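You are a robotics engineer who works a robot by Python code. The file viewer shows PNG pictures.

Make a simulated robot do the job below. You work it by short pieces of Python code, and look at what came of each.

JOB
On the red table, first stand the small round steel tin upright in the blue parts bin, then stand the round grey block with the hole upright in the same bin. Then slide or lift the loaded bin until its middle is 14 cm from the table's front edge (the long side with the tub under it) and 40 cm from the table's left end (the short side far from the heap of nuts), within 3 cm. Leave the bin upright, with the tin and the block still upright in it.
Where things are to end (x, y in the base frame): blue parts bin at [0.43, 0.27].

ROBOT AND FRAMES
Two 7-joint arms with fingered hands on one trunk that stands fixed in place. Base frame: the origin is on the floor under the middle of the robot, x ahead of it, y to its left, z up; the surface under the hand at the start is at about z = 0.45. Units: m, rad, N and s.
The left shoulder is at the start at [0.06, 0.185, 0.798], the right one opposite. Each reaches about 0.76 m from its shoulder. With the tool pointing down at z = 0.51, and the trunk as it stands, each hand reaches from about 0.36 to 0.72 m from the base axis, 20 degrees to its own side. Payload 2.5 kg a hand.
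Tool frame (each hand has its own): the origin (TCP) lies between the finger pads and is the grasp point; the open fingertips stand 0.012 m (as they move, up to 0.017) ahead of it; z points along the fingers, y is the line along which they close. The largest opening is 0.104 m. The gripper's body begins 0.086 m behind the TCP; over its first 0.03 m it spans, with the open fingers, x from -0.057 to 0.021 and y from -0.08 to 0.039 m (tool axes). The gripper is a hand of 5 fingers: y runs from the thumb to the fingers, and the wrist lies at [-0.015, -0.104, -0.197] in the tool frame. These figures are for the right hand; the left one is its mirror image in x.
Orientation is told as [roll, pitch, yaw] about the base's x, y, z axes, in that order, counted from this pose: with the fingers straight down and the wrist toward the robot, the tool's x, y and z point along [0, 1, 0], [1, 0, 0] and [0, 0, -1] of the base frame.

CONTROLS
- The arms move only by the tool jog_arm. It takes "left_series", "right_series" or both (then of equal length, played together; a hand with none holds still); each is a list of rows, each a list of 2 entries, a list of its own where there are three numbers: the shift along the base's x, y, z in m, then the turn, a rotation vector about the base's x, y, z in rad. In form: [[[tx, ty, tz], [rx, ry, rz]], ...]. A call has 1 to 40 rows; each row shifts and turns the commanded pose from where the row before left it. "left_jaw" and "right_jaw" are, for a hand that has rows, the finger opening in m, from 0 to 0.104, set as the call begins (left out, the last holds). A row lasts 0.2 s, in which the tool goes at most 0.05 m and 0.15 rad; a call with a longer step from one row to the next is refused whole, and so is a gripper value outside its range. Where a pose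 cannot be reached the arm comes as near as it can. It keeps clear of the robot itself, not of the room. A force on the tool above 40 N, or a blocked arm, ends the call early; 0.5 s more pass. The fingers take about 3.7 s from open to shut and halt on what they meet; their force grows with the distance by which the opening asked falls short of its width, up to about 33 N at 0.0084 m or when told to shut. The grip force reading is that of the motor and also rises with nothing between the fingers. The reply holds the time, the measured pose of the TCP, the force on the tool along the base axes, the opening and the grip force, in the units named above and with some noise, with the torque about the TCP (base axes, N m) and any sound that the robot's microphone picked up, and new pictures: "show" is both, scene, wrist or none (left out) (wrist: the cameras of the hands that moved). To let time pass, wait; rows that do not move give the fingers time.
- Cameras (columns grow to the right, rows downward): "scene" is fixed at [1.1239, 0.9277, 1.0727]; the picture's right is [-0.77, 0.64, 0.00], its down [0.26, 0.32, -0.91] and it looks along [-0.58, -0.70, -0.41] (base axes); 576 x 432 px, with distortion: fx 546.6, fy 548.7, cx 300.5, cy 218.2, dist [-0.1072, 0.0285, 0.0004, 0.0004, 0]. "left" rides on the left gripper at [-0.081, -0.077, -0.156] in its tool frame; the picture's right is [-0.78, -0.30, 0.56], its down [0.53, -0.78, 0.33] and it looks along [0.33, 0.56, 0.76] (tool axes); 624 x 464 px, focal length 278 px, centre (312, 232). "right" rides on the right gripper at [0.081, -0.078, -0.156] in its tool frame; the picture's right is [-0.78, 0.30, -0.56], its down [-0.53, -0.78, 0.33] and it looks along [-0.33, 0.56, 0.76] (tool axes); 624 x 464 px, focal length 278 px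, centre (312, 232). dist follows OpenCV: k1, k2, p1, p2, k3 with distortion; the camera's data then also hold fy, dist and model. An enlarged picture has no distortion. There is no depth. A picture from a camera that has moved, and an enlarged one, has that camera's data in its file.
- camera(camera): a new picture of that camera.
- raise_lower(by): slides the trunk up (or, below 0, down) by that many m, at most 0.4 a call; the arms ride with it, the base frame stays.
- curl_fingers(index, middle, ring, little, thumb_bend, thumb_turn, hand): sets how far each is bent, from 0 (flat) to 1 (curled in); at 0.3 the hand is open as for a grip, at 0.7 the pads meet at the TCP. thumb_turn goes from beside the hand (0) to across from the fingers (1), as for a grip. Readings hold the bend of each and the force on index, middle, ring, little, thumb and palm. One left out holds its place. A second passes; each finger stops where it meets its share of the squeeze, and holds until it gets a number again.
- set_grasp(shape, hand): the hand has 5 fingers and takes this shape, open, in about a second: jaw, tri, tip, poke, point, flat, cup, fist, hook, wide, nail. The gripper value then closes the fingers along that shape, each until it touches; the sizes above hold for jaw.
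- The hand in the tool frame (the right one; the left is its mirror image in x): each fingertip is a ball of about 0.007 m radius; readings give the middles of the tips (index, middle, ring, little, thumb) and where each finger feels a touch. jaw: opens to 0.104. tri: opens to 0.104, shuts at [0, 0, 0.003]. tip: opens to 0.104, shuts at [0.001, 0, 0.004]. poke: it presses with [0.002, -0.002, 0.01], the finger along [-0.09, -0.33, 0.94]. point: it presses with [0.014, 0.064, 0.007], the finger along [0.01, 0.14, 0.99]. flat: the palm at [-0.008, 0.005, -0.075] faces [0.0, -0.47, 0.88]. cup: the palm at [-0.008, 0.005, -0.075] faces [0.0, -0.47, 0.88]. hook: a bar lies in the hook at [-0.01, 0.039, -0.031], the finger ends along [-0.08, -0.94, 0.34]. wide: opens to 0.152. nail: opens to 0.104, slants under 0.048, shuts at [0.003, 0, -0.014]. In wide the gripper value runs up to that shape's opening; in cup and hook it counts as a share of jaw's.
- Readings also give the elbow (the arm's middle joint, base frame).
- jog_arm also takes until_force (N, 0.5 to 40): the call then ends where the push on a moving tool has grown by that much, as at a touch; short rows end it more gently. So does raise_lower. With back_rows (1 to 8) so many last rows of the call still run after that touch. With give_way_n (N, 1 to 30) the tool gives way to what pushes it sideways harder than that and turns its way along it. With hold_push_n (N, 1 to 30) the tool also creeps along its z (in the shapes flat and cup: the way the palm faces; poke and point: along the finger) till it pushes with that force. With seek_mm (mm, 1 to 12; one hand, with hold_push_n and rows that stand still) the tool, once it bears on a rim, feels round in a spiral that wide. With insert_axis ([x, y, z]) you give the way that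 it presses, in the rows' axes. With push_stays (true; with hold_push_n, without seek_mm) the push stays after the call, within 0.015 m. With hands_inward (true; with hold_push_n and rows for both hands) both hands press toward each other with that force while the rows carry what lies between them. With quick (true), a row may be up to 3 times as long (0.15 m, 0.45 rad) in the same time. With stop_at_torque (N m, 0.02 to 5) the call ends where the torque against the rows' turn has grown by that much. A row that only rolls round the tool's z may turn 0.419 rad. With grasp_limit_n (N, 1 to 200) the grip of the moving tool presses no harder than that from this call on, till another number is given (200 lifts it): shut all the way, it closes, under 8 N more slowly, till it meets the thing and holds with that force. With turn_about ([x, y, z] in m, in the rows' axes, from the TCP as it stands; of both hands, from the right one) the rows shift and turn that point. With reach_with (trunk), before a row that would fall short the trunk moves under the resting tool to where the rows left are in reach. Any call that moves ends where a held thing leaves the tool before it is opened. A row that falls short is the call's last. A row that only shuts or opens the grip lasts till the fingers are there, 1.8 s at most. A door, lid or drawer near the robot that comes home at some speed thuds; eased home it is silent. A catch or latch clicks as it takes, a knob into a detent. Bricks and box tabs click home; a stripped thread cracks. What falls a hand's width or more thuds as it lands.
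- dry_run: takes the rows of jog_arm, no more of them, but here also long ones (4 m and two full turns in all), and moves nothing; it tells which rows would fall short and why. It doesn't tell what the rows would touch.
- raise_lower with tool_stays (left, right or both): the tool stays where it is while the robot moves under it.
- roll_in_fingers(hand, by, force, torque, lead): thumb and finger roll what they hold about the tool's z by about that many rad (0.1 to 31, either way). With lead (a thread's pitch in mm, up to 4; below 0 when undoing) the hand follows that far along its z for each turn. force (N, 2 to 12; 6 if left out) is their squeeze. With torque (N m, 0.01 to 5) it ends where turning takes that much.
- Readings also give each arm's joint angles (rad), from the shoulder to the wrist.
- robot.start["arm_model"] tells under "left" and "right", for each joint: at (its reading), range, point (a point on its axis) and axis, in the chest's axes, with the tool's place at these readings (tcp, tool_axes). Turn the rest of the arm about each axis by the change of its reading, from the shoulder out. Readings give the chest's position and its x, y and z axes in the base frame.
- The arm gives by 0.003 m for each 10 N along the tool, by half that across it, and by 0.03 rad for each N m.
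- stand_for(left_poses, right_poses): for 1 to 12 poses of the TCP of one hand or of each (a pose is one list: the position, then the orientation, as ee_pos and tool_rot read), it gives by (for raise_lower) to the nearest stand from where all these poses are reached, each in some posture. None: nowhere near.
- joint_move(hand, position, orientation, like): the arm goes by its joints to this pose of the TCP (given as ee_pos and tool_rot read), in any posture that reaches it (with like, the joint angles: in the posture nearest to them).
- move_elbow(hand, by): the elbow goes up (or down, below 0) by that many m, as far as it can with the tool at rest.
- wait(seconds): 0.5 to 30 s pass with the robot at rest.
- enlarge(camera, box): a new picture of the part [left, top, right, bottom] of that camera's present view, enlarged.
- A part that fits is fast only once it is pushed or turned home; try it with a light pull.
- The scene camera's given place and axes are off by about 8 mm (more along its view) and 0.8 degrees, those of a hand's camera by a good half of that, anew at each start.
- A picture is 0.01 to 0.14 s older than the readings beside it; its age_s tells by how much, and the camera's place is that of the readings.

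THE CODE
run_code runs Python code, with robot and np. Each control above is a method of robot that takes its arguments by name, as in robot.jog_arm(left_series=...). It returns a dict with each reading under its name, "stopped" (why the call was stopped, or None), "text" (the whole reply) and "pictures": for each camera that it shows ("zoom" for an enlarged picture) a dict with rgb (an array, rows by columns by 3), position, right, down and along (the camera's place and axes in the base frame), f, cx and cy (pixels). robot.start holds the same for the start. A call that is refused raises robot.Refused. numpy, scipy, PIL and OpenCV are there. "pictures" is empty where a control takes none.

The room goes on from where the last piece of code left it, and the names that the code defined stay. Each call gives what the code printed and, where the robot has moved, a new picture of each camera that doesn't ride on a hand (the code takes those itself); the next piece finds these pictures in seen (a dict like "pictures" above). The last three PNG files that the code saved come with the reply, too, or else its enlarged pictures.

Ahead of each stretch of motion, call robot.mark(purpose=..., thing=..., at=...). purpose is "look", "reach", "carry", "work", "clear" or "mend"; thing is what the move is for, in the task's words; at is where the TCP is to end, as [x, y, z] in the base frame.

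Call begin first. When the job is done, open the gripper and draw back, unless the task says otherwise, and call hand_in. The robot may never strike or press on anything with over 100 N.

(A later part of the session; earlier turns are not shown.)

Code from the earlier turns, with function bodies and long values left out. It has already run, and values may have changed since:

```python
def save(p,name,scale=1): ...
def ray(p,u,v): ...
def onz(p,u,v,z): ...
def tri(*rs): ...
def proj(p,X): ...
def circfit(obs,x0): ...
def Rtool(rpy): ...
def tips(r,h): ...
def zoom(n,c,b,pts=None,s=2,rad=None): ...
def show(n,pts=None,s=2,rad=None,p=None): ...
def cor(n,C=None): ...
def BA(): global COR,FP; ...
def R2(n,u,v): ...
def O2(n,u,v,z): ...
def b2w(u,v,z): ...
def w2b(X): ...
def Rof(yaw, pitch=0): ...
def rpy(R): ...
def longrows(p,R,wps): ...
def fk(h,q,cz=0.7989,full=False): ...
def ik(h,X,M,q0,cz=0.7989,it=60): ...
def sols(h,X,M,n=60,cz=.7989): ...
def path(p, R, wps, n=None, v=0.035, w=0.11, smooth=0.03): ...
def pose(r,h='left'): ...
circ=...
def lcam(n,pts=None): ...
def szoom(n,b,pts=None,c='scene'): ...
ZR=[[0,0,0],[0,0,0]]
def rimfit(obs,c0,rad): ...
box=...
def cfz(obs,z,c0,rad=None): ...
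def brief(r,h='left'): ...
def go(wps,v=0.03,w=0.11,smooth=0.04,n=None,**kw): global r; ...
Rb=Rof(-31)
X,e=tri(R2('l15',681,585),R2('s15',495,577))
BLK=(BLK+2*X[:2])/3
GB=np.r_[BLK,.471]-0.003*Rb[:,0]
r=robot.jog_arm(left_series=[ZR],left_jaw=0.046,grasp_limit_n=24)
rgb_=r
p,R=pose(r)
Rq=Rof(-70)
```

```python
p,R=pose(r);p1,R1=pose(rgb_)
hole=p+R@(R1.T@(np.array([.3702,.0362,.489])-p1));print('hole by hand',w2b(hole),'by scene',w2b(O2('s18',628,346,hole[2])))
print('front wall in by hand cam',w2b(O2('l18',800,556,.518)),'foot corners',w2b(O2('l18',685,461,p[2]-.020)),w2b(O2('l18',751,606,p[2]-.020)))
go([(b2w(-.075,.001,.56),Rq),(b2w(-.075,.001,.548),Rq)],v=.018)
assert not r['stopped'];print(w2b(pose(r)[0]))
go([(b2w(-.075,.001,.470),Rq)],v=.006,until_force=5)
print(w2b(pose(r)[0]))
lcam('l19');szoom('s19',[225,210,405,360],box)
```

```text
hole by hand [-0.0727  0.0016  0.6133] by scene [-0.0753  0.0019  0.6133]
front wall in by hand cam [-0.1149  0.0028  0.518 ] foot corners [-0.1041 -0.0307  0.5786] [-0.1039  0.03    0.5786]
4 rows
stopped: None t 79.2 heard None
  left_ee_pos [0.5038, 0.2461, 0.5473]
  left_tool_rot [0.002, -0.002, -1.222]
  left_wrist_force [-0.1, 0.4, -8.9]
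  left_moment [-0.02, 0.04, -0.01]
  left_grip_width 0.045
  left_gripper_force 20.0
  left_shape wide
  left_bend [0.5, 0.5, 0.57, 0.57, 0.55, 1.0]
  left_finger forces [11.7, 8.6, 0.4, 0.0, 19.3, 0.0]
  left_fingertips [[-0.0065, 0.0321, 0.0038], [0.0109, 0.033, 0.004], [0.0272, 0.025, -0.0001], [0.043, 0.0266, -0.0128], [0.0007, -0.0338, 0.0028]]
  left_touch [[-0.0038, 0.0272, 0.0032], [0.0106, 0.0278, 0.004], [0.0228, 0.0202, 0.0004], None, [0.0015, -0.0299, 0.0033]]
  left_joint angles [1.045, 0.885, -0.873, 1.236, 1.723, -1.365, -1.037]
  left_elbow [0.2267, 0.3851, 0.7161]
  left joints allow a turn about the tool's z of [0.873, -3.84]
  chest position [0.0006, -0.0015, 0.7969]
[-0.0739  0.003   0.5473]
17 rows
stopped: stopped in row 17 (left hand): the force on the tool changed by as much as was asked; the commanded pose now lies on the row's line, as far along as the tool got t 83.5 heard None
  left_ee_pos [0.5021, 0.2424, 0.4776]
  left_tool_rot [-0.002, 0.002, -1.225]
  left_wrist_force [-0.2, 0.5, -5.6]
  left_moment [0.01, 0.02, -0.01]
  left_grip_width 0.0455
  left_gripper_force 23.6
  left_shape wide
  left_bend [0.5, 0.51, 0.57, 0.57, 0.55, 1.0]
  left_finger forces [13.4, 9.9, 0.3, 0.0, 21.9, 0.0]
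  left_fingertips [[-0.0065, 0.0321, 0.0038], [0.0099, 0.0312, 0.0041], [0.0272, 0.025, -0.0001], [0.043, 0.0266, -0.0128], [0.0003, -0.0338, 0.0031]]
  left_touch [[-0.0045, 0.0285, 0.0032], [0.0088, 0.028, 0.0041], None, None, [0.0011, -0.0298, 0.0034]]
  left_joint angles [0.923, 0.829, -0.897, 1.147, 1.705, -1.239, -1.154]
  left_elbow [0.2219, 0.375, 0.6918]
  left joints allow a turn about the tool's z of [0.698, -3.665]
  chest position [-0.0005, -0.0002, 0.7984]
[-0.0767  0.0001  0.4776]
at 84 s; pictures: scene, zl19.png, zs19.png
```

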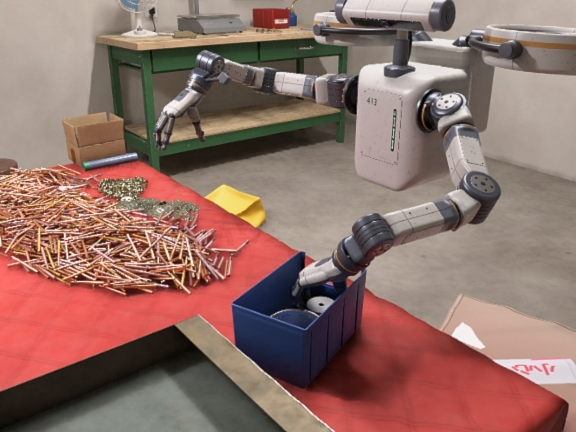

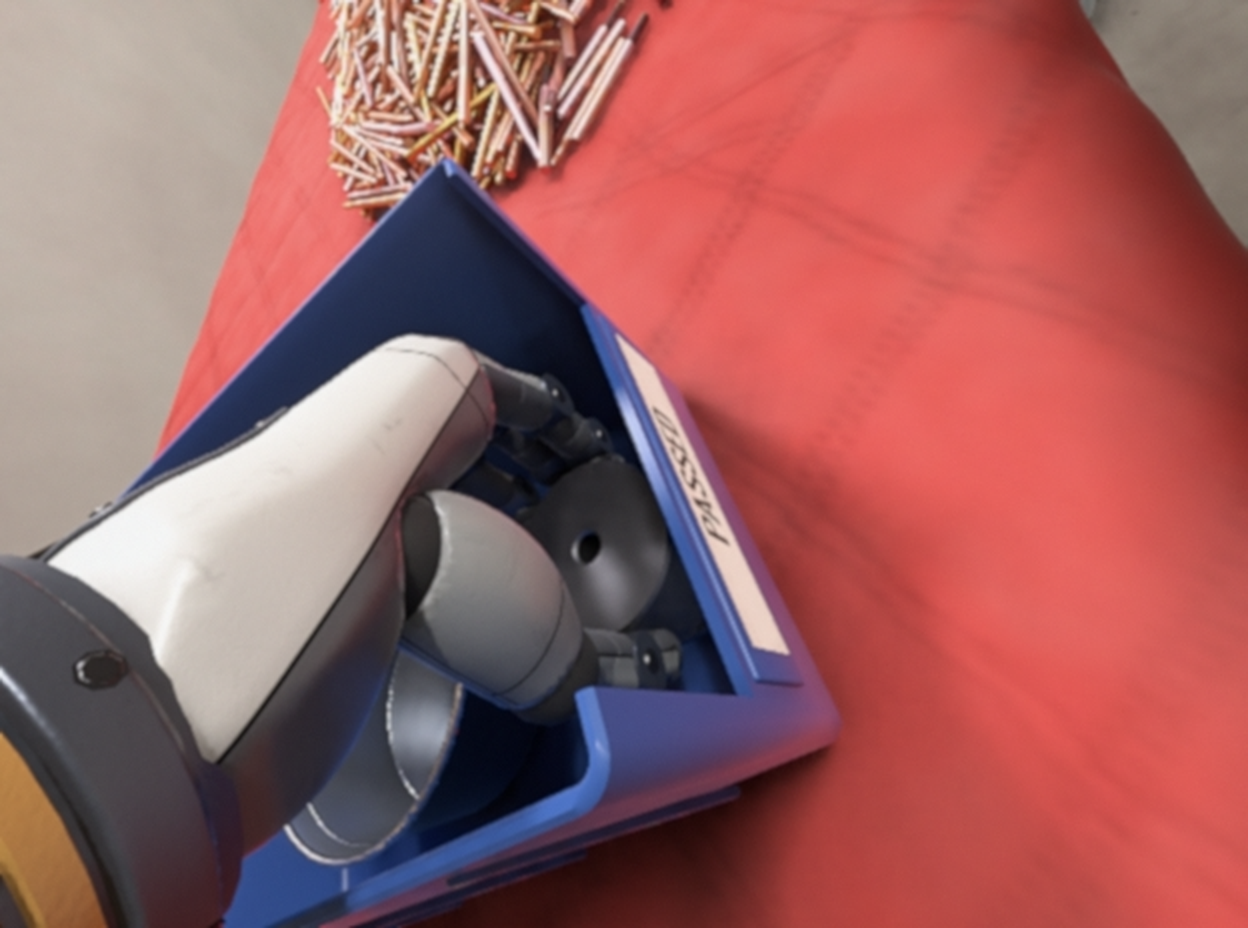

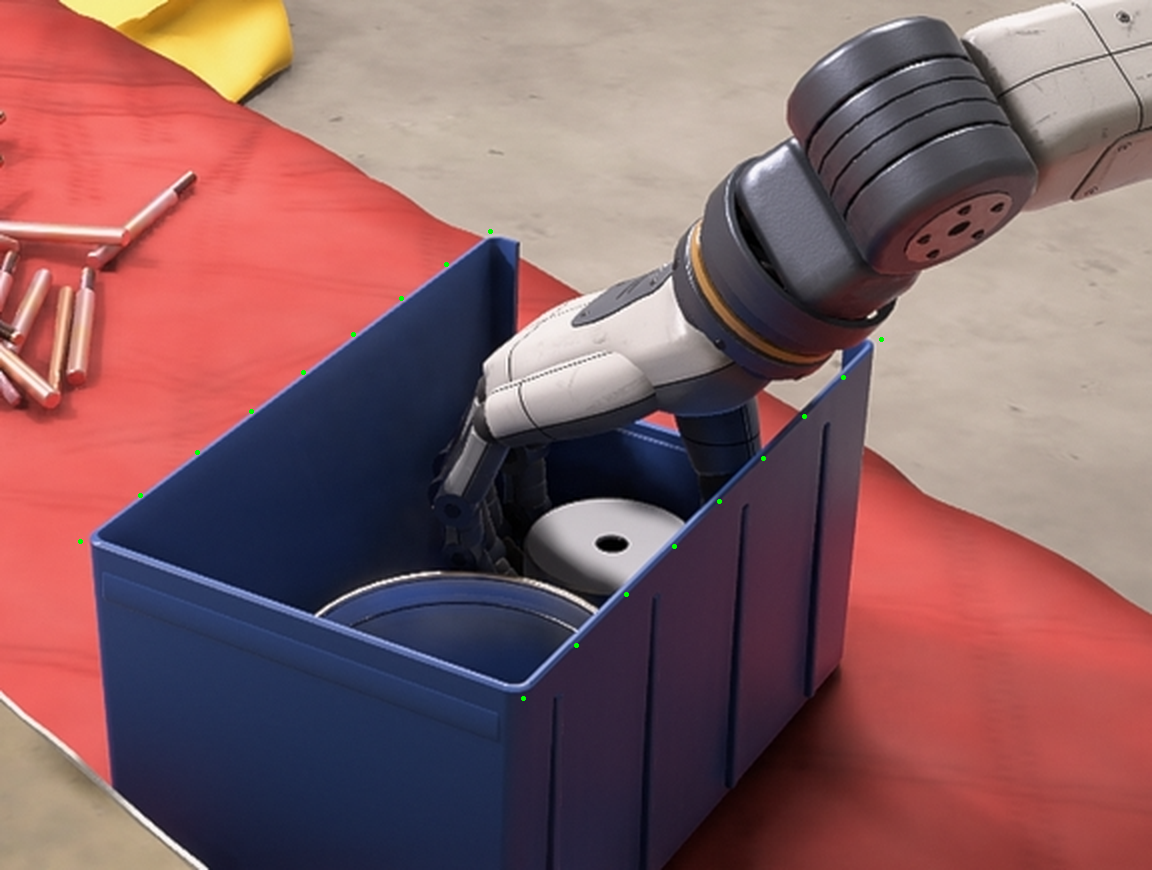

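```python
p,R=pose(r)
robot.mark(purpose='clear',thing='round grey block with the hole',at=list(map(float,p+[0,0,.125])))
r=robot.jog_arm(left_series=[ZR],left_jaw=0.065);brief(r)
assert max(r['left_finger forces'])<1.5
r=robot.raise_lower(by=0.125);brief(r)
lcam('l20');szoom('s20',[225,210,405,360],box)
def b2wF(c,yaw,u,v,z):
    y=np.radians(yaw);return np.array([c[0]+u*np.cos(y)-v*np.sin(y),c[1]+u*np.sin(y)+v*np.cos(y),z])
GW=b2w(-.1155,-.005,.508);EW=b2wF([.438,.27],14,-.1155,-.005,.511)
print(robot.dry_run(left_series=longrows(*pose(r),[(b2w(-.1155,-.005,.60),Rof(20)),(GW,Rof(20)),(EW,Rof(14)),(EW+[0,0,.13],Rof(14))]))['text'])
```

```text
stopped: None t 86.3 heard None
  left_ee_pos [0.5007, 0.2421, 0.4783]
  left_tool_rot [0.0, -0.001, -1.224]
  left_wrist_force [0.1, -0.2, 1.1]
  left_mean force [0.05, 0.06, -1.08]
  left_moment [0.02, -0.01, -0.01]
  left_grip_width 0.0682
  left_gripper_force 0.1
  left_shape wide
  left_bend [0.45, 0.45, 0.45, 0.45, 0.43, 0.99]
  left_finger forces [0.0, 0.1, 0.1, 0.0, 0.0, 0.0]
  left_fingertips [[-0.0063, 0.0398, 0.0042], [0.0108, 0.0391, 0.0039], [0.0268, 0.0396, 0.0006], [0.0425, 0.0427, -0.012], [-0.0001, -0.0411, 0.0034]]
  left_joint angles [0.916, 0.831, -0.894, 1.148, 1.707, -1.236, -1.159]
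  left_elbow [0.2194, 0.3755, 0.6911]
  left joints allow a turn about the tool's z of [0.698, -3.665]
  chest position [-0.0008, -0.0003, 0.7985]
stopped: None t 88.4 heard None
  left_ee_pos [0.5015, 0.2412, 0.6013]
  left_tool_rot [0.0, -0.001, -1.224]
  left_wrist_force [0.4, -0.2, -0.4]
  left_moment [-0.02, 0.01, -0.01]
  left_grip_width 0.0682
  left_gripper_force 0.1
  left_shape wide
  left_bend [0.45, 0.45, 0.45, 0.45, 0.43, 0.99]
  left_finger forces [0.0, 0.0, 0.0, 0.0, 0.0, 0.0]
  left_fingertips [[-0.0063, 0.0398, 0.0042], [0.0108, 0.0391, 0.0039], [0.0268, 0.0396, 0.0006], [0.0425, 0.0427, -0.012], [-0.0001, -0.0411, 0.0034]]
  left_joint angles [0.916, 0.829, -0.894, 1.145, 1.705, -1.236, -1.159]
  left_elbow [0.2185, 0.373, 0.8149]
  chest position [-0.0005, -0.0003, 0.9254]
left hand would fall short: row 4 (row 4: joint 4 at its end (1 is at the shoulder); short by 0.027 m and 0.0 rad; the last pose is in reach with the trunk moved by 0.05 m; with reach_with the robot looks for a place from which the rows are in reach)
left fingertips at the last pose, as now bent (base frame): [[0.368, 0.242, 0.638], [0.363, 0.259, 0.638], [0.36, 0.274, 0.642], [0.358, 0.29, 0.654], [0.288, 0.228, 0.639]]
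at 90 s; pictures: scene, zl20.png, zs20.png
```

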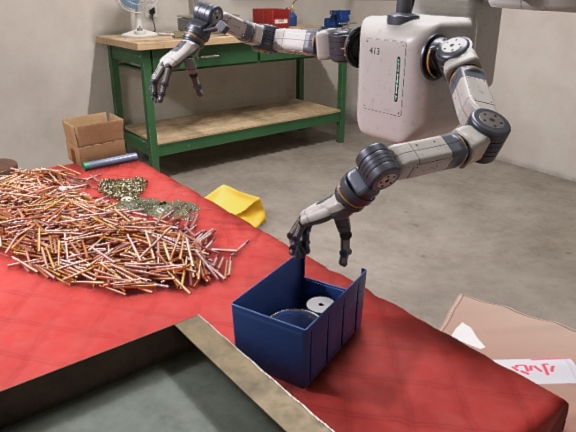

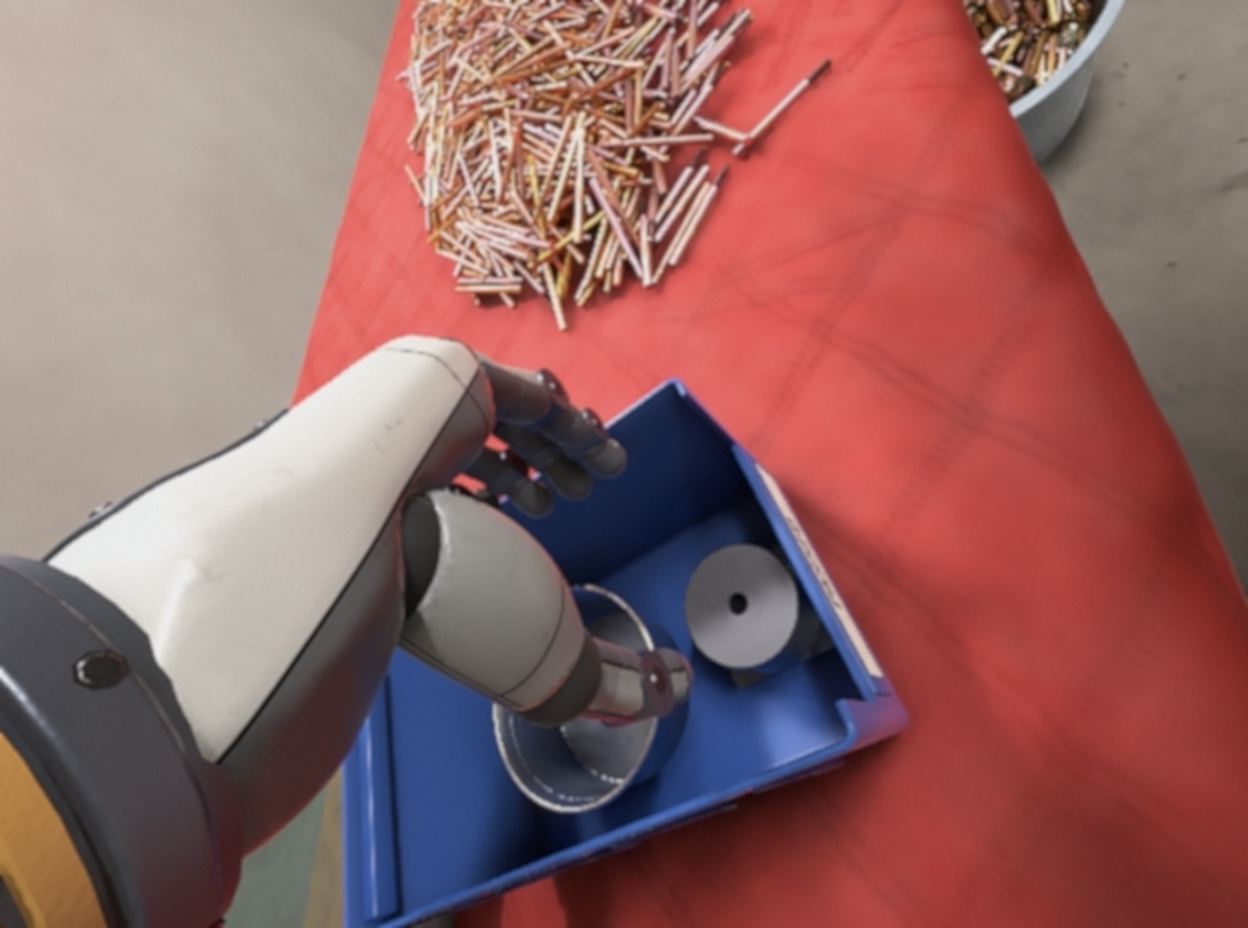

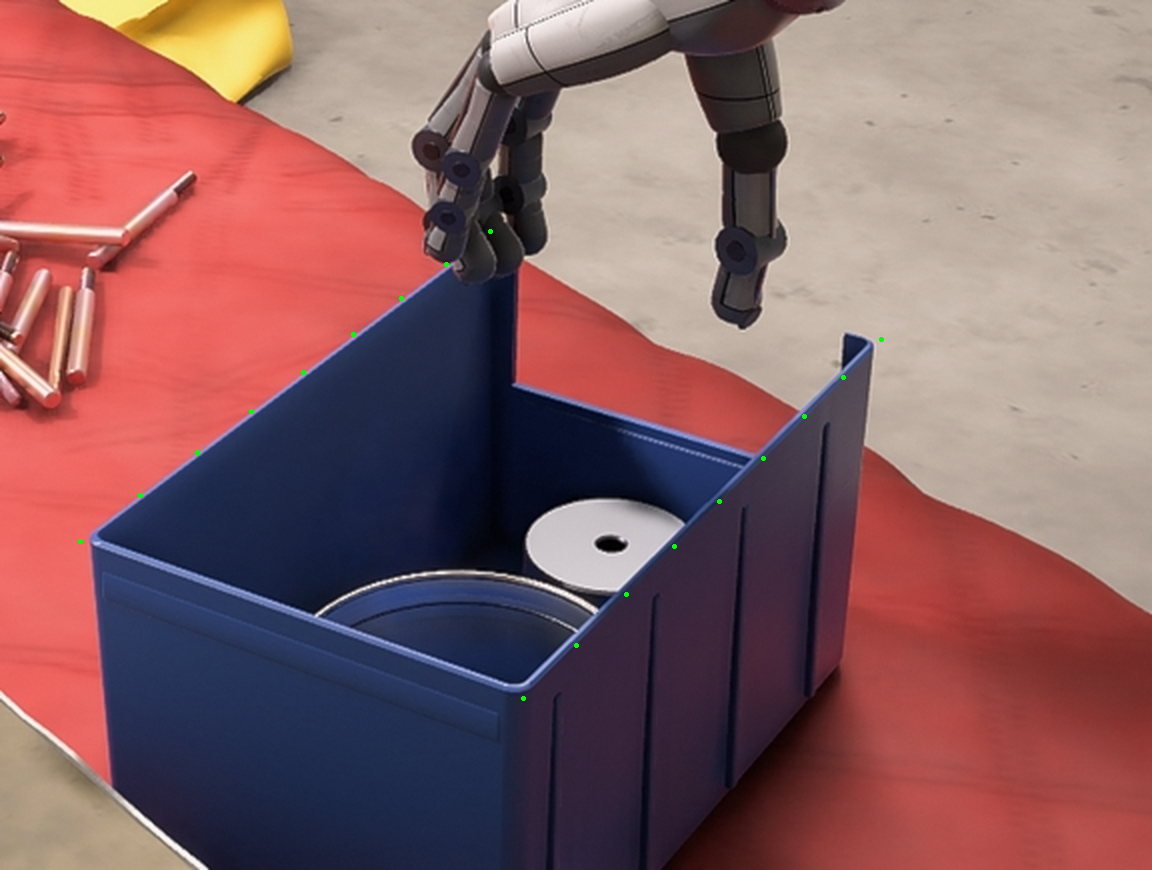

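```python
GW=b2w(-.116,-.007,.508)
robot.mark(purpose='reach',thing='blue parts bin',at=list(map(float,GW)))
go([(b2w(-.116,-.009,.598),Rof(17)),(b2w(-.116,-.008,.57),Rof(20)),(GW,Rof(20))],v=.018,w=.125,smooth=.015,left_jaw=0.032)
print(w2b(pose(r)[0]),[w2b(t) for t in tips(r,'left')])
lcam('l21');szoom('s21',[245,200,405,330],box)
```

```text
22 rows
stopped: None t 94.3 heard None
  left_ee_pos [0.466, 0.2217, 0.5092]
  left_tool_rot [-0.003, 0.003, 0.349]
  left_wrist_force [0.1, -0.1, 0.2]
  left_moment [0.0, 0.01, -0.01]
  left_grip_width 0.0293
  left_gripper_force 0.2
  left_shape wide
  left_bend [0.57, 0.58, 0.58, 0.57, 0.59, 1.0]
  left_finger forces [0.0, 0.1, 0.0, 0.0, 0.0, 0.0]
  left_fingertips [[-0.0057, 0.0229, 0.0048], [0.0105, 0.0232, 0.0042], [0.0273, 0.0245, 0.0001], [0.0426, 0.0262, -0.0122], [0.0002, -0.0234, 0.0042]]
  left_joint angles [0.518, 0.801, -0.979, 1.731, 0.255, -1.183, 1.285]
  left_elbow [0.1699, 0.3678, 0.7565]
  left joints allow a turn about the tool's z of [0.873, -2.094]
  chest position [-0.0005, -0.0003, 0.9251]
[-0.1177 -0.0071  0.5092] [array([-0.0948, -0.0128,  0.5043]), array([-0.0945,  0.0034,  0.5049]), array([-0.0932,  0.0202,  0.5089]), array([-0.0915,  0.0356,  0.5212]), array([-0.1411, -0.0069,  0.5051])]
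at 95 s; pictures: scene, zl21.png, zs21.png
```

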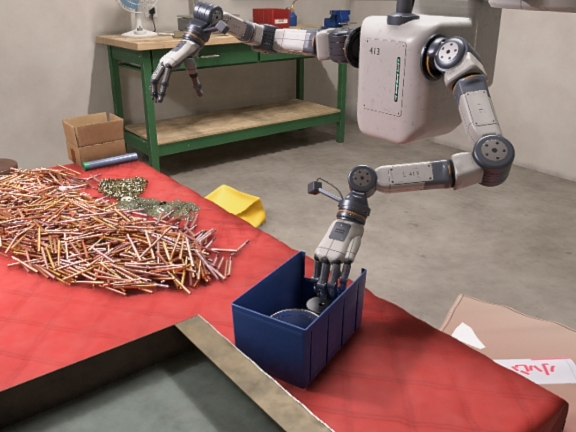

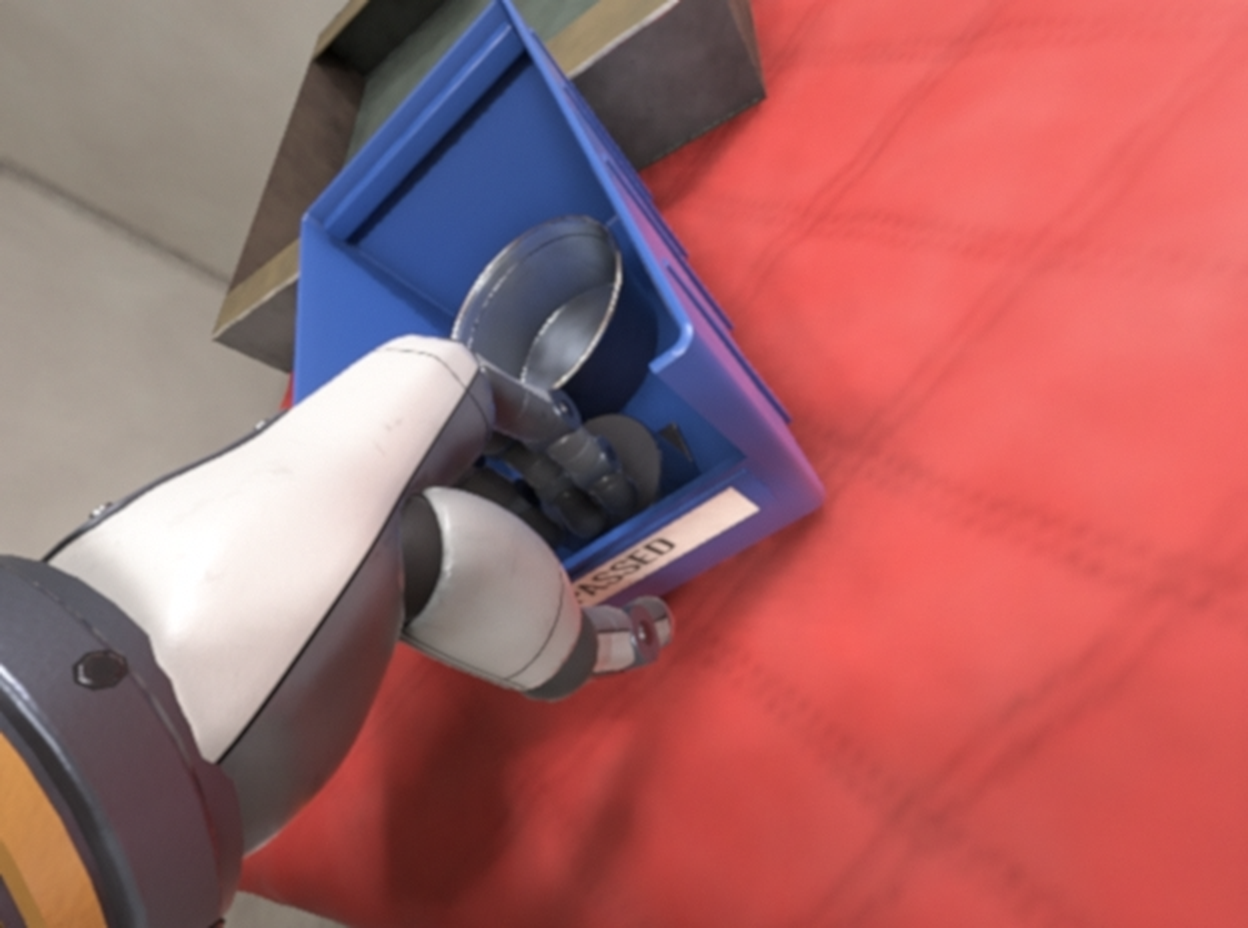

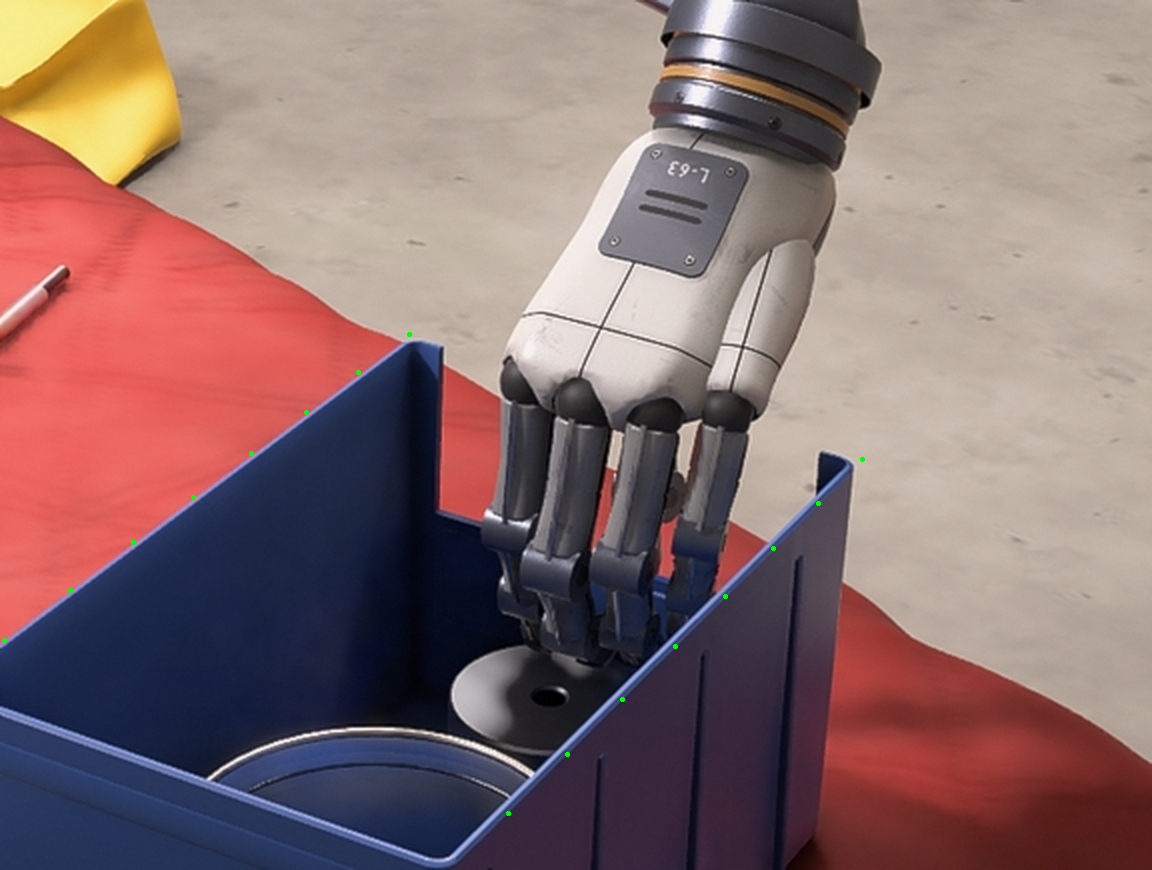

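```python
r=robot.jog_arm(left_series=[ZR],left_jaw=0.0,grasp_limit_n=14);brief(r)
p0w,_=pose(r)
EW=b2wF([.437,.27],14,-.117,-.007,p0w[2]+.002)
robot.mark(purpose='carry',thing='blue parts bin',at=list(map(float,EW)))
go([(p0w+(EW-p0w)*.25+[0,0,.001],Rof(18.5))],v=.008)
lcam('l22');szoom('s22',[225,220,425,400],box)
```

```text
stopped: None t 99.0 heard None
  left_ee_pos [0.4699, 0.221, 0.5091]
  left_tool_rot [-0.004, -0.002, 0.346]
  left_wrist_force [4.8, 2.9, 0.3]
  left_mean force [1.34, 0.56, -0.21]
  left_moment [0.01, 0.07, -0.14]
  left_grip_width 0.0
  left_gripper_force 14.3
  left_shape wide
  left_bend [0.7, 0.7, 0.7, 0.71, 0.71, 1.0]
  left_finger forces [4.6, 2.2, 1.7, 3.4, 6.2, 0.0]
  left_fingertips [[-0.0059, 0.0073, 0.0041], [0.0108, 0.0065, 0.0042], [0.028, 0.0067, 0.0019], [0.0434, 0.0048, -0.0106], [-0.0006, -0.0063, 0.0022]]
  left_touch [[-0.0068, 0.002, 0.004], [0.0108, 0.002, 0.0039], [0.0281, 0.0014, 0.0008], [0.0425, 0.0017, -0.0091], [-0.0012, -0.0011, 0.0017]]
  left_joint angles [0.52, 0.801, -0.979, 1.73, 0.255, -1.18, 1.279]
  left_elbow [0.1699, 0.3678, 0.7565]
  left joints allow a turn about the tool's z of [0.873, -2.094]
  chest position [-0.0003, -0.0003, 0.9251]
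6 rows
stopped: None t 100.7 heard None
  left_ee_pos [0.432, 0.226, 0.5106]
  left_tool_rot [0.001, -0.002, 0.326]
  left_wrist_force [3.6, -0.4, 0.0]
  left_moment [-0.01, -0.01, -0.14]
  left_grip_width 0.0
  left_gripper_force 14.0
  left_shape wide
  left_bend [0.7, 0.7, 0.7, 0.71, 0.7, 1.0]
  left_finger forces [7.6, 4.0, 2.4, 2.1, 11.8, 0.0]
  left_fingertips [[-0.0065, 0.007, 0.0038], [0.01, 0.0073, 0.0039], [0.028, 0.0067, 0.0019], [0.0425, 0.005, -0.0113], [0.0, -0.0066, 0.0022]]
  left_touch [[-0.0077, 0.0026, 0.004], [0.0095, 0.0014, 0.0047], [0.0274, 0.0019, 0.0009], [0.042, 0.0003, -0.0084], [-0.0003, -0.0007, 0.0023]]
  left_joint angles [0.428, 0.892, -0.976, 1.876, 0.211, -1.192, 1.337]
  left_elbow [0.1462, 0.3871, 0.7606]
  left joints allow a turn about the tool's z of [0.873, -2.269]
  chest position [-0.0003, -0.0003, 0.9251]
at 101 s; pictures: scene, zl22.png, zs22.png
```

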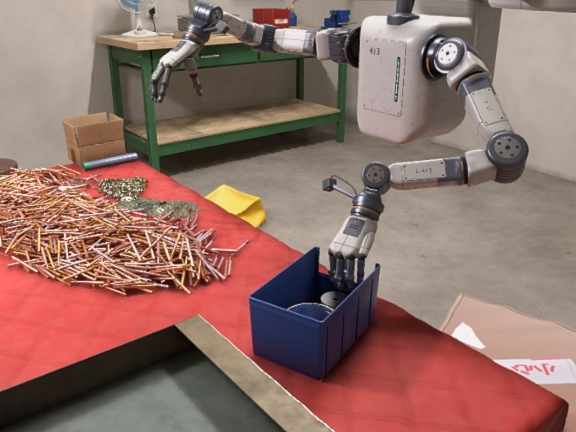

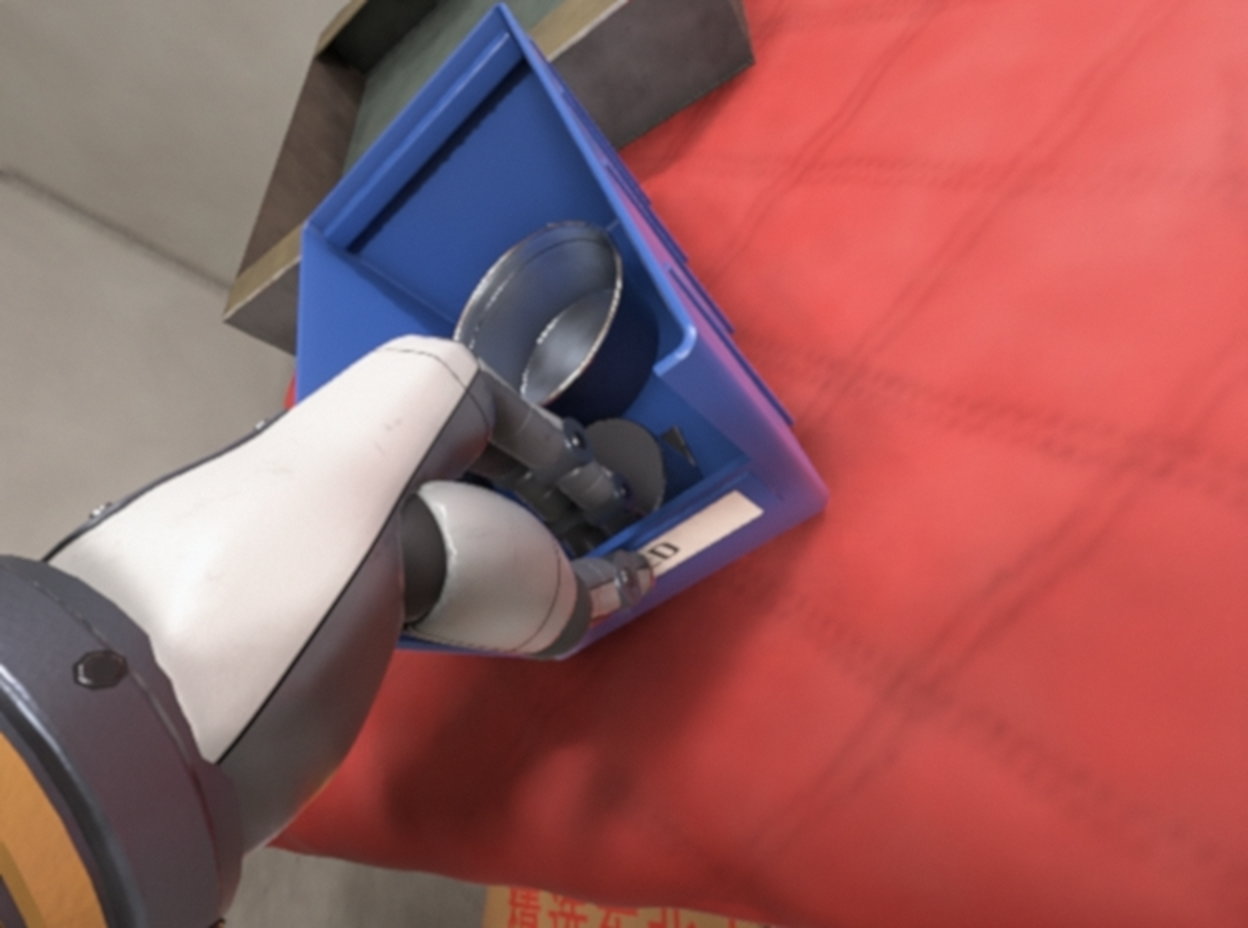

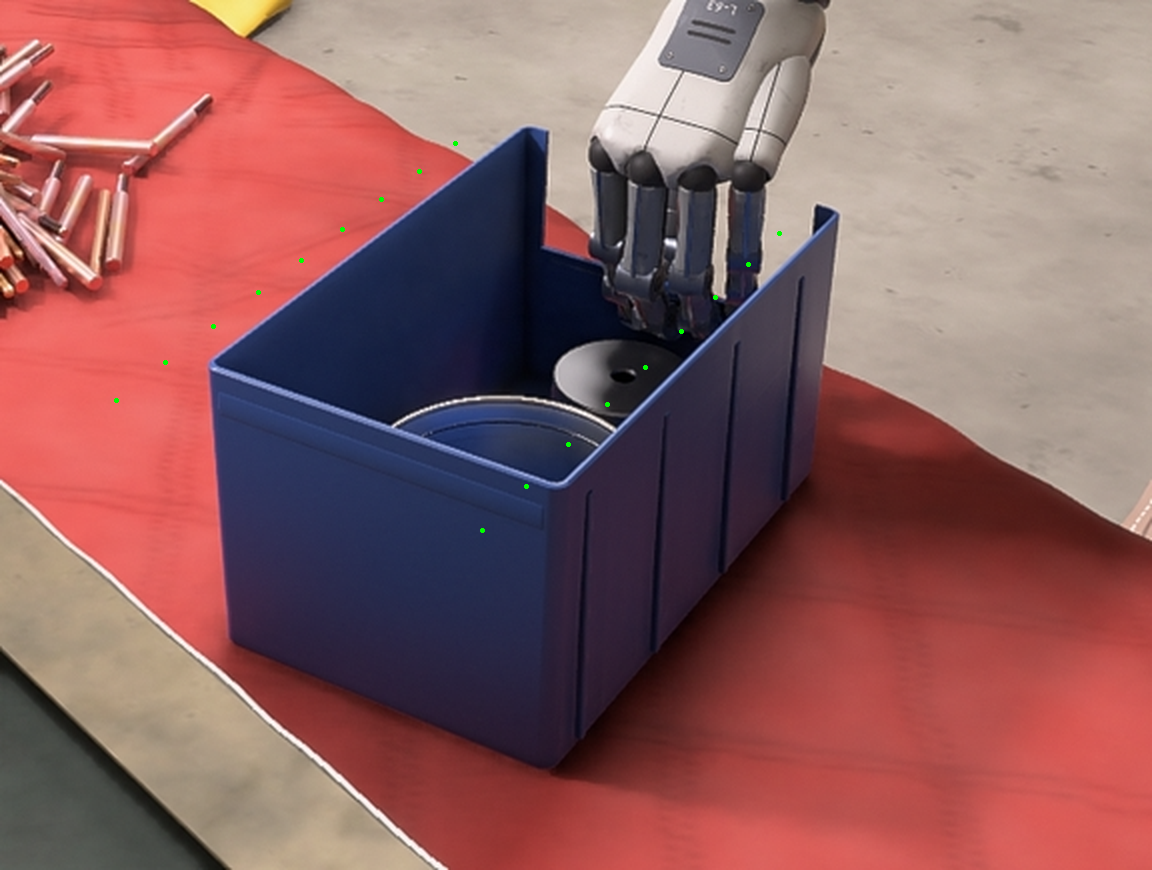

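```python
EW=b2wF([.437,.27],14,-.1155,-.007,.5105)
go([(EW,Rof(14))],v=.012)
def boxF(c,yaw): return np.array([b2wF(c,yaw,u,v,.574) for u in np.linspace(-.1175,.1175,9) for v in (-.075,.075)])
lcam('l23',boxF([.437,.27],14));szoom('s23',[265,200,465,370],boxF([.437,.27],14))
```

```text
12 rows
stopped: None t 106.6 heard None
  left_ee_pos [0.3278, 0.2364, 0.5103]
  left_tool_rot [-0.004, -0.001, 0.249]
  left_wrist_force [3.0, -0.1, -1.8]
  left_moment [-0.03, -0.05, -0.08]
  left_grip_width 0.0
  left_gripper_force 14.0
  left_shape wide
  left_bend [0.7, 0.7, 0.69, 0.71, 0.71, 1.0]
  left_finger forces [7.9, 4.5, 2.4, 0.6, 12.0, 0.1]
  left_fingertips [[-0.0055, 0.0059, 0.004], [0.0109, 0.0073, 0.0038], [0.028, 0.0067, 0.0019], [0.0418, 0.0062, -0.013], [-0.0005, -0.0067, 0.0032]]
  left_touch [[-0.0061, 0.0024, 0.0045], [0.0114, 0.0014, 0.0039], [0.0283, 0.0018, 0.0006], [0.0425, 0.0023, -0.0091], [-0.0001, -0.0011, 0.002]]
  left_joint angles [0.166, 1.171, -1.028, 2.211, 0.012, -1.141, 1.56]
  left_elbow [0.087, 0.4294, 0.8075]
  left joints allow a turn about the tool's z of [0.698, -1.047]
  chest position [-0.0001, -0.0006, 0.9247]
at 107 s; pictures: scene, zl23.png, zs23.png
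```

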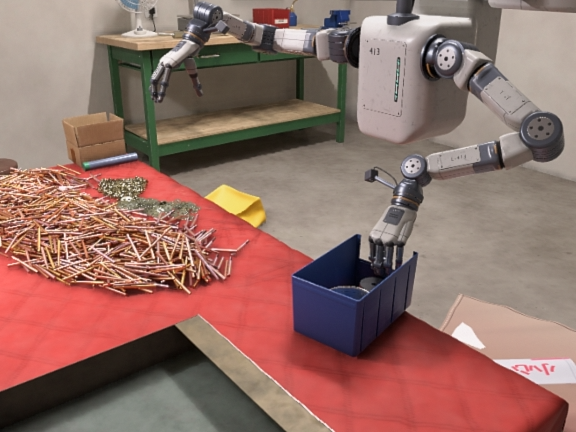

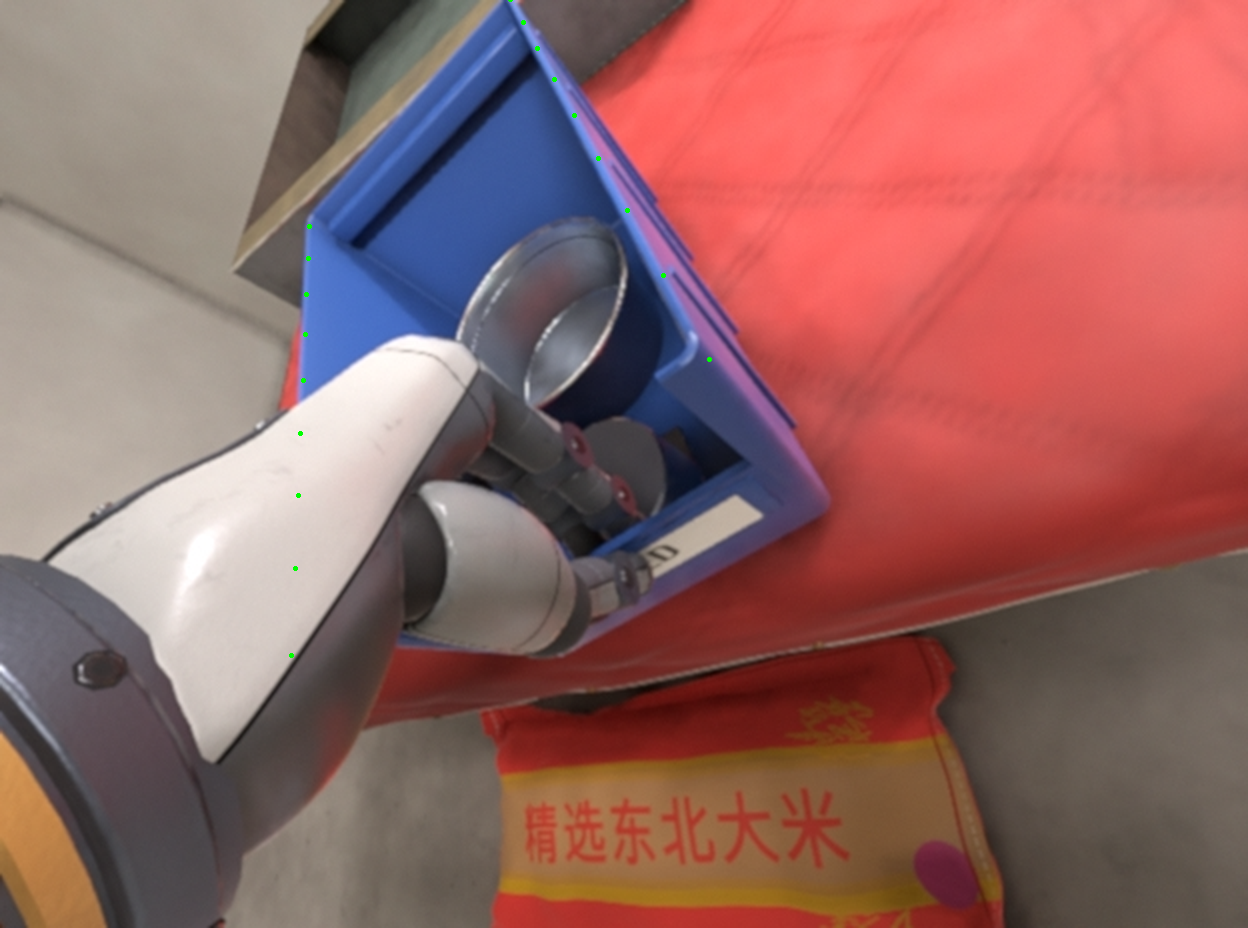

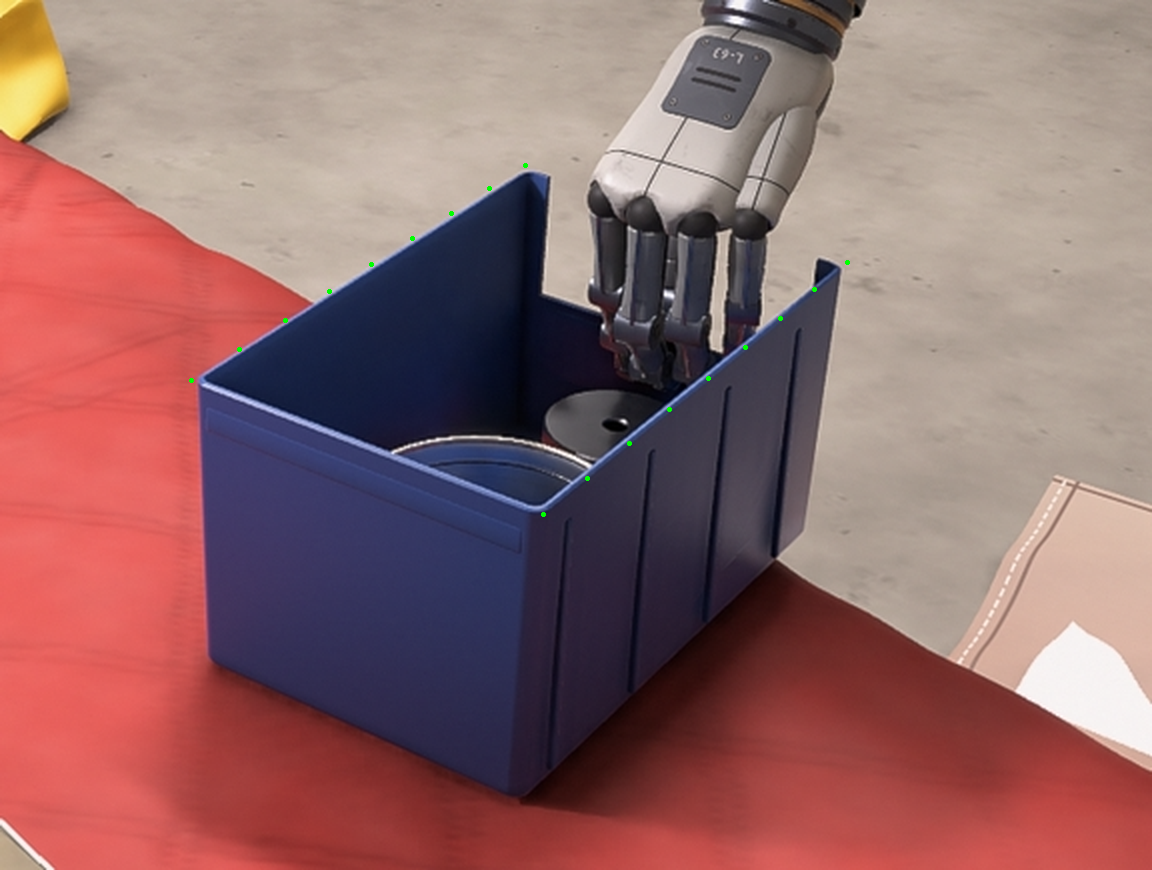

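```python
cs=np.array([O2('s23',u,v,.574) for u,v in [(200,379),(540,511),(527,172),(840,265)]]);print(cs.mean(0))
assert np.linalg.norm(cs.mean(0)[:2]-[.43,.27])<.015
p,R=pose(r)
robot.mark(purpose='clear',thing='blue parts bin',at=list(map(float,p+[0,0,.18])))
r=robot.jog_arm(left_series=[ZR],left_jaw=0.045);brief(r)
assert max(r['left_finger forces'])<1.0
r=robot.raise_lower(by=0.18);brief(r)
lcam('l24');szoom('s24',[265,200,465,370])
```

```text
[0.4378 0.2708 0.574 ]
stopped: None t 109.6 heard None
  left_ee_pos [0.3282, 0.2365, 0.5102]
  left_tool_rot [0.0, 0.001, 0.252]
  left_wrist_force [1.4, 0.6, -0.2]
  left_mean force [0.5, -0.17, 0.35]
  left_moment [-0.01, -0.01, 0.02]
  left_grip_width 0.0445
  left_gripper_force 0.1
  left_shape wide
  left_bend [0.53, 0.53, 0.53, 0.53, 0.53, 1.0]
  left_finger forces [0.1, 0.1, 0.2, 0.1, 0.1, 0.1]
  left_fingertips [[-0.0067, 0.0298, 0.004], [0.0113, 0.0287, 0.0041], [0.0269, 0.0312, 0.0001], [0.0422, 0.0318, -0.0119], [0.002, -0.0311, 0.003]]
  left_joint angles [0.168, 1.168, -1.026, 2.21, 0.017, -1.145, 1.559]
  left_elbow [0.0914, 0.4269, 0.8082]
  left joints allow a turn about the tool's z of [0.698, -1.047]
  chest position [-0.0003, -0.0007, 0.9247]
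stopped: None t 112.4 heard None
  left_ee_pos [0.3271, 0.2349, 0.6893]
  left_tool_rot [0.0, 0.001, 0.252]
  left_wrist_force [-0.9, -0.4, -0.3]
  left_moment [-0.02, -0.03, 0.01]
  left_grip_width 0.0445
  left_gripper_force 0.0
  left_shape wide
  left_bend [0.53, 0.53, 0.53, 0.53, 0.53, 1.0]
  left_finger forces [0.1, 0.0, 0.0, 0.0, 0.0, 0.0]
  left_fingertips [[-0.0067, 0.0298, 0.004], [0.0113, 0.0287, 0.0041], [0.0269, 0.0312, 0.0001], [0.0422, 0.0318, -0.0119], [0.002, -0.0311, 0.003]]
  left_joint angles [0.173, 1.169, -1.033, 2.208, 0.016, -1.143, 1.562]
  left_elbow [0.0901, 0.4263, 0.9861]
  chest position [-0.0002, 0.0006, 1.103]
at 113 s; pictures: scene, zl24.png, zs24.png
```

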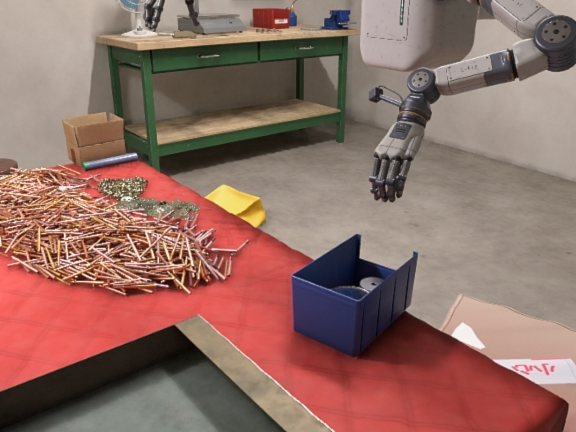

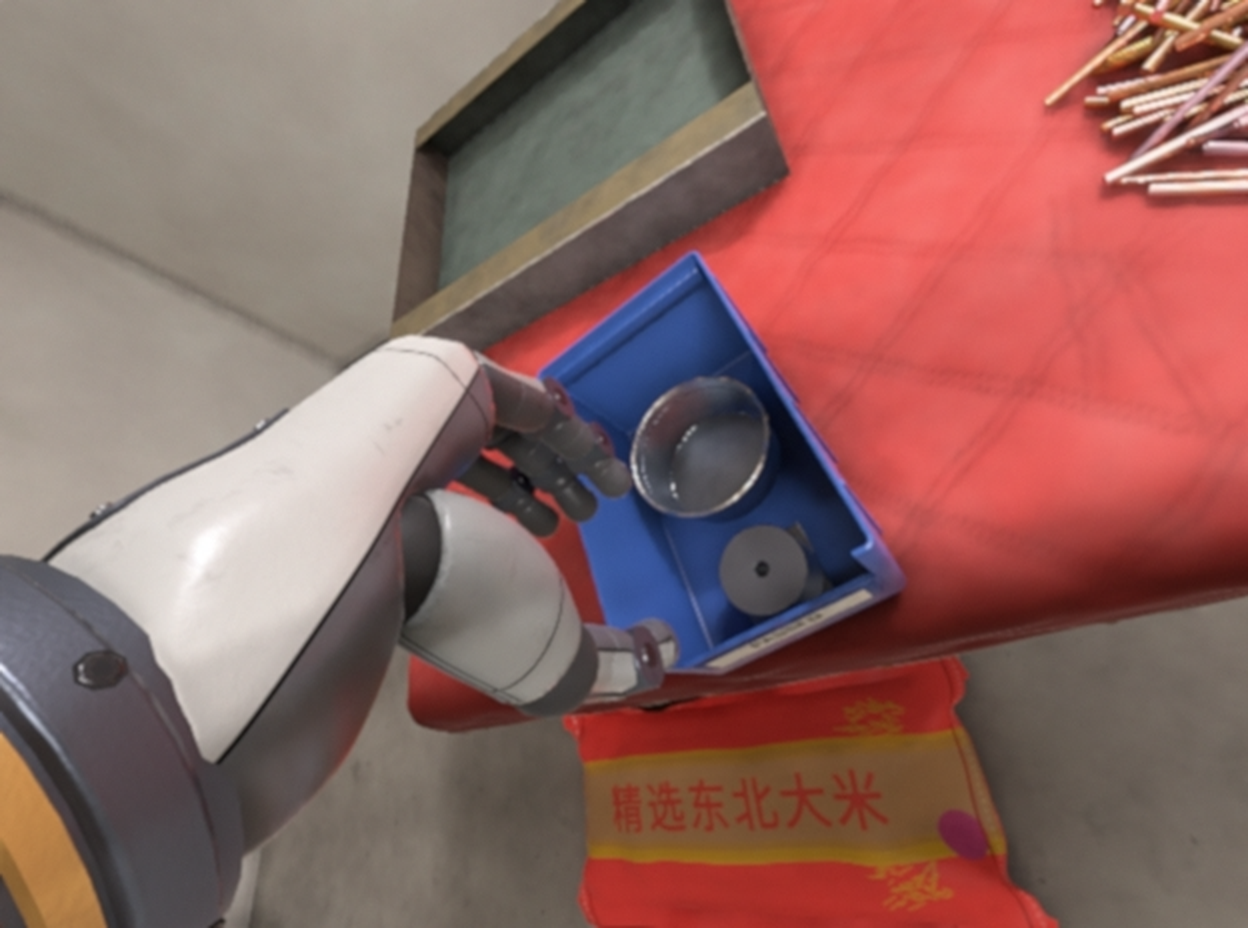

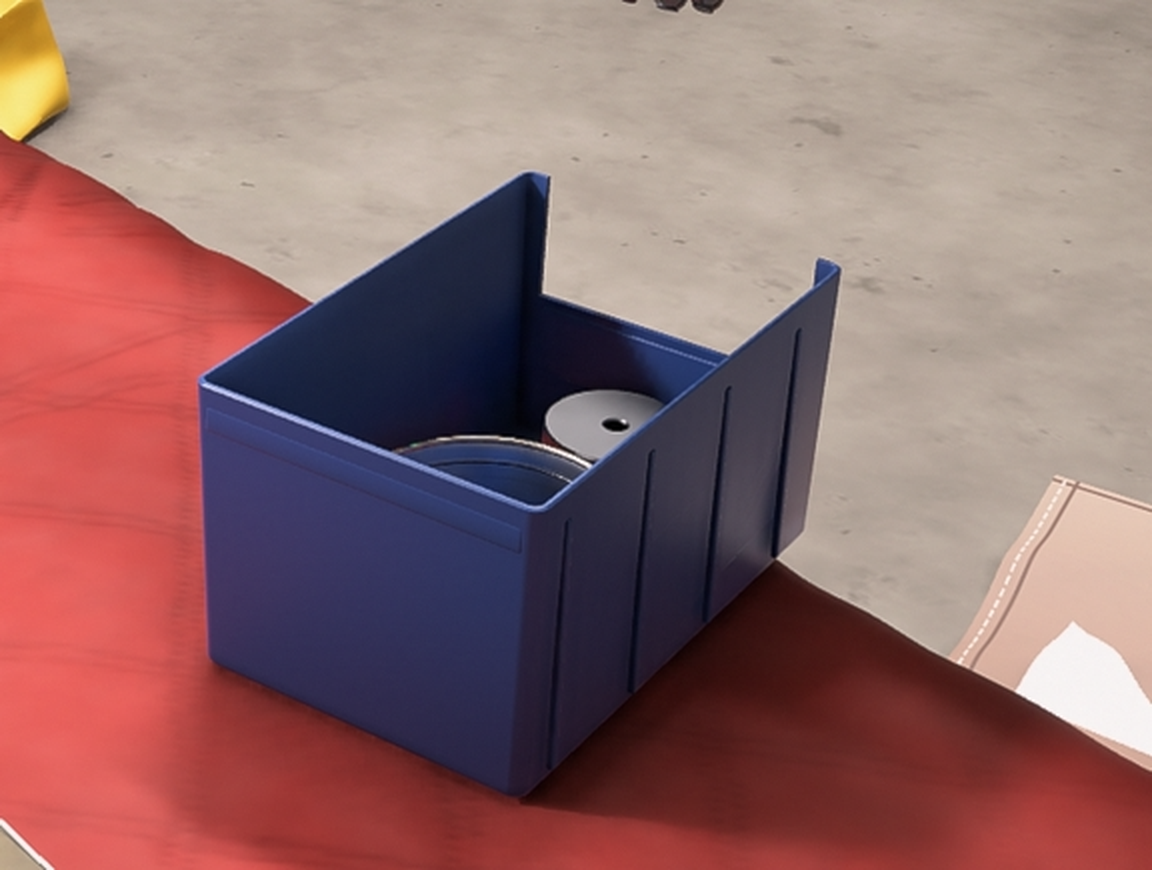

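Request:
hand_in()

```text
Handed in.
```

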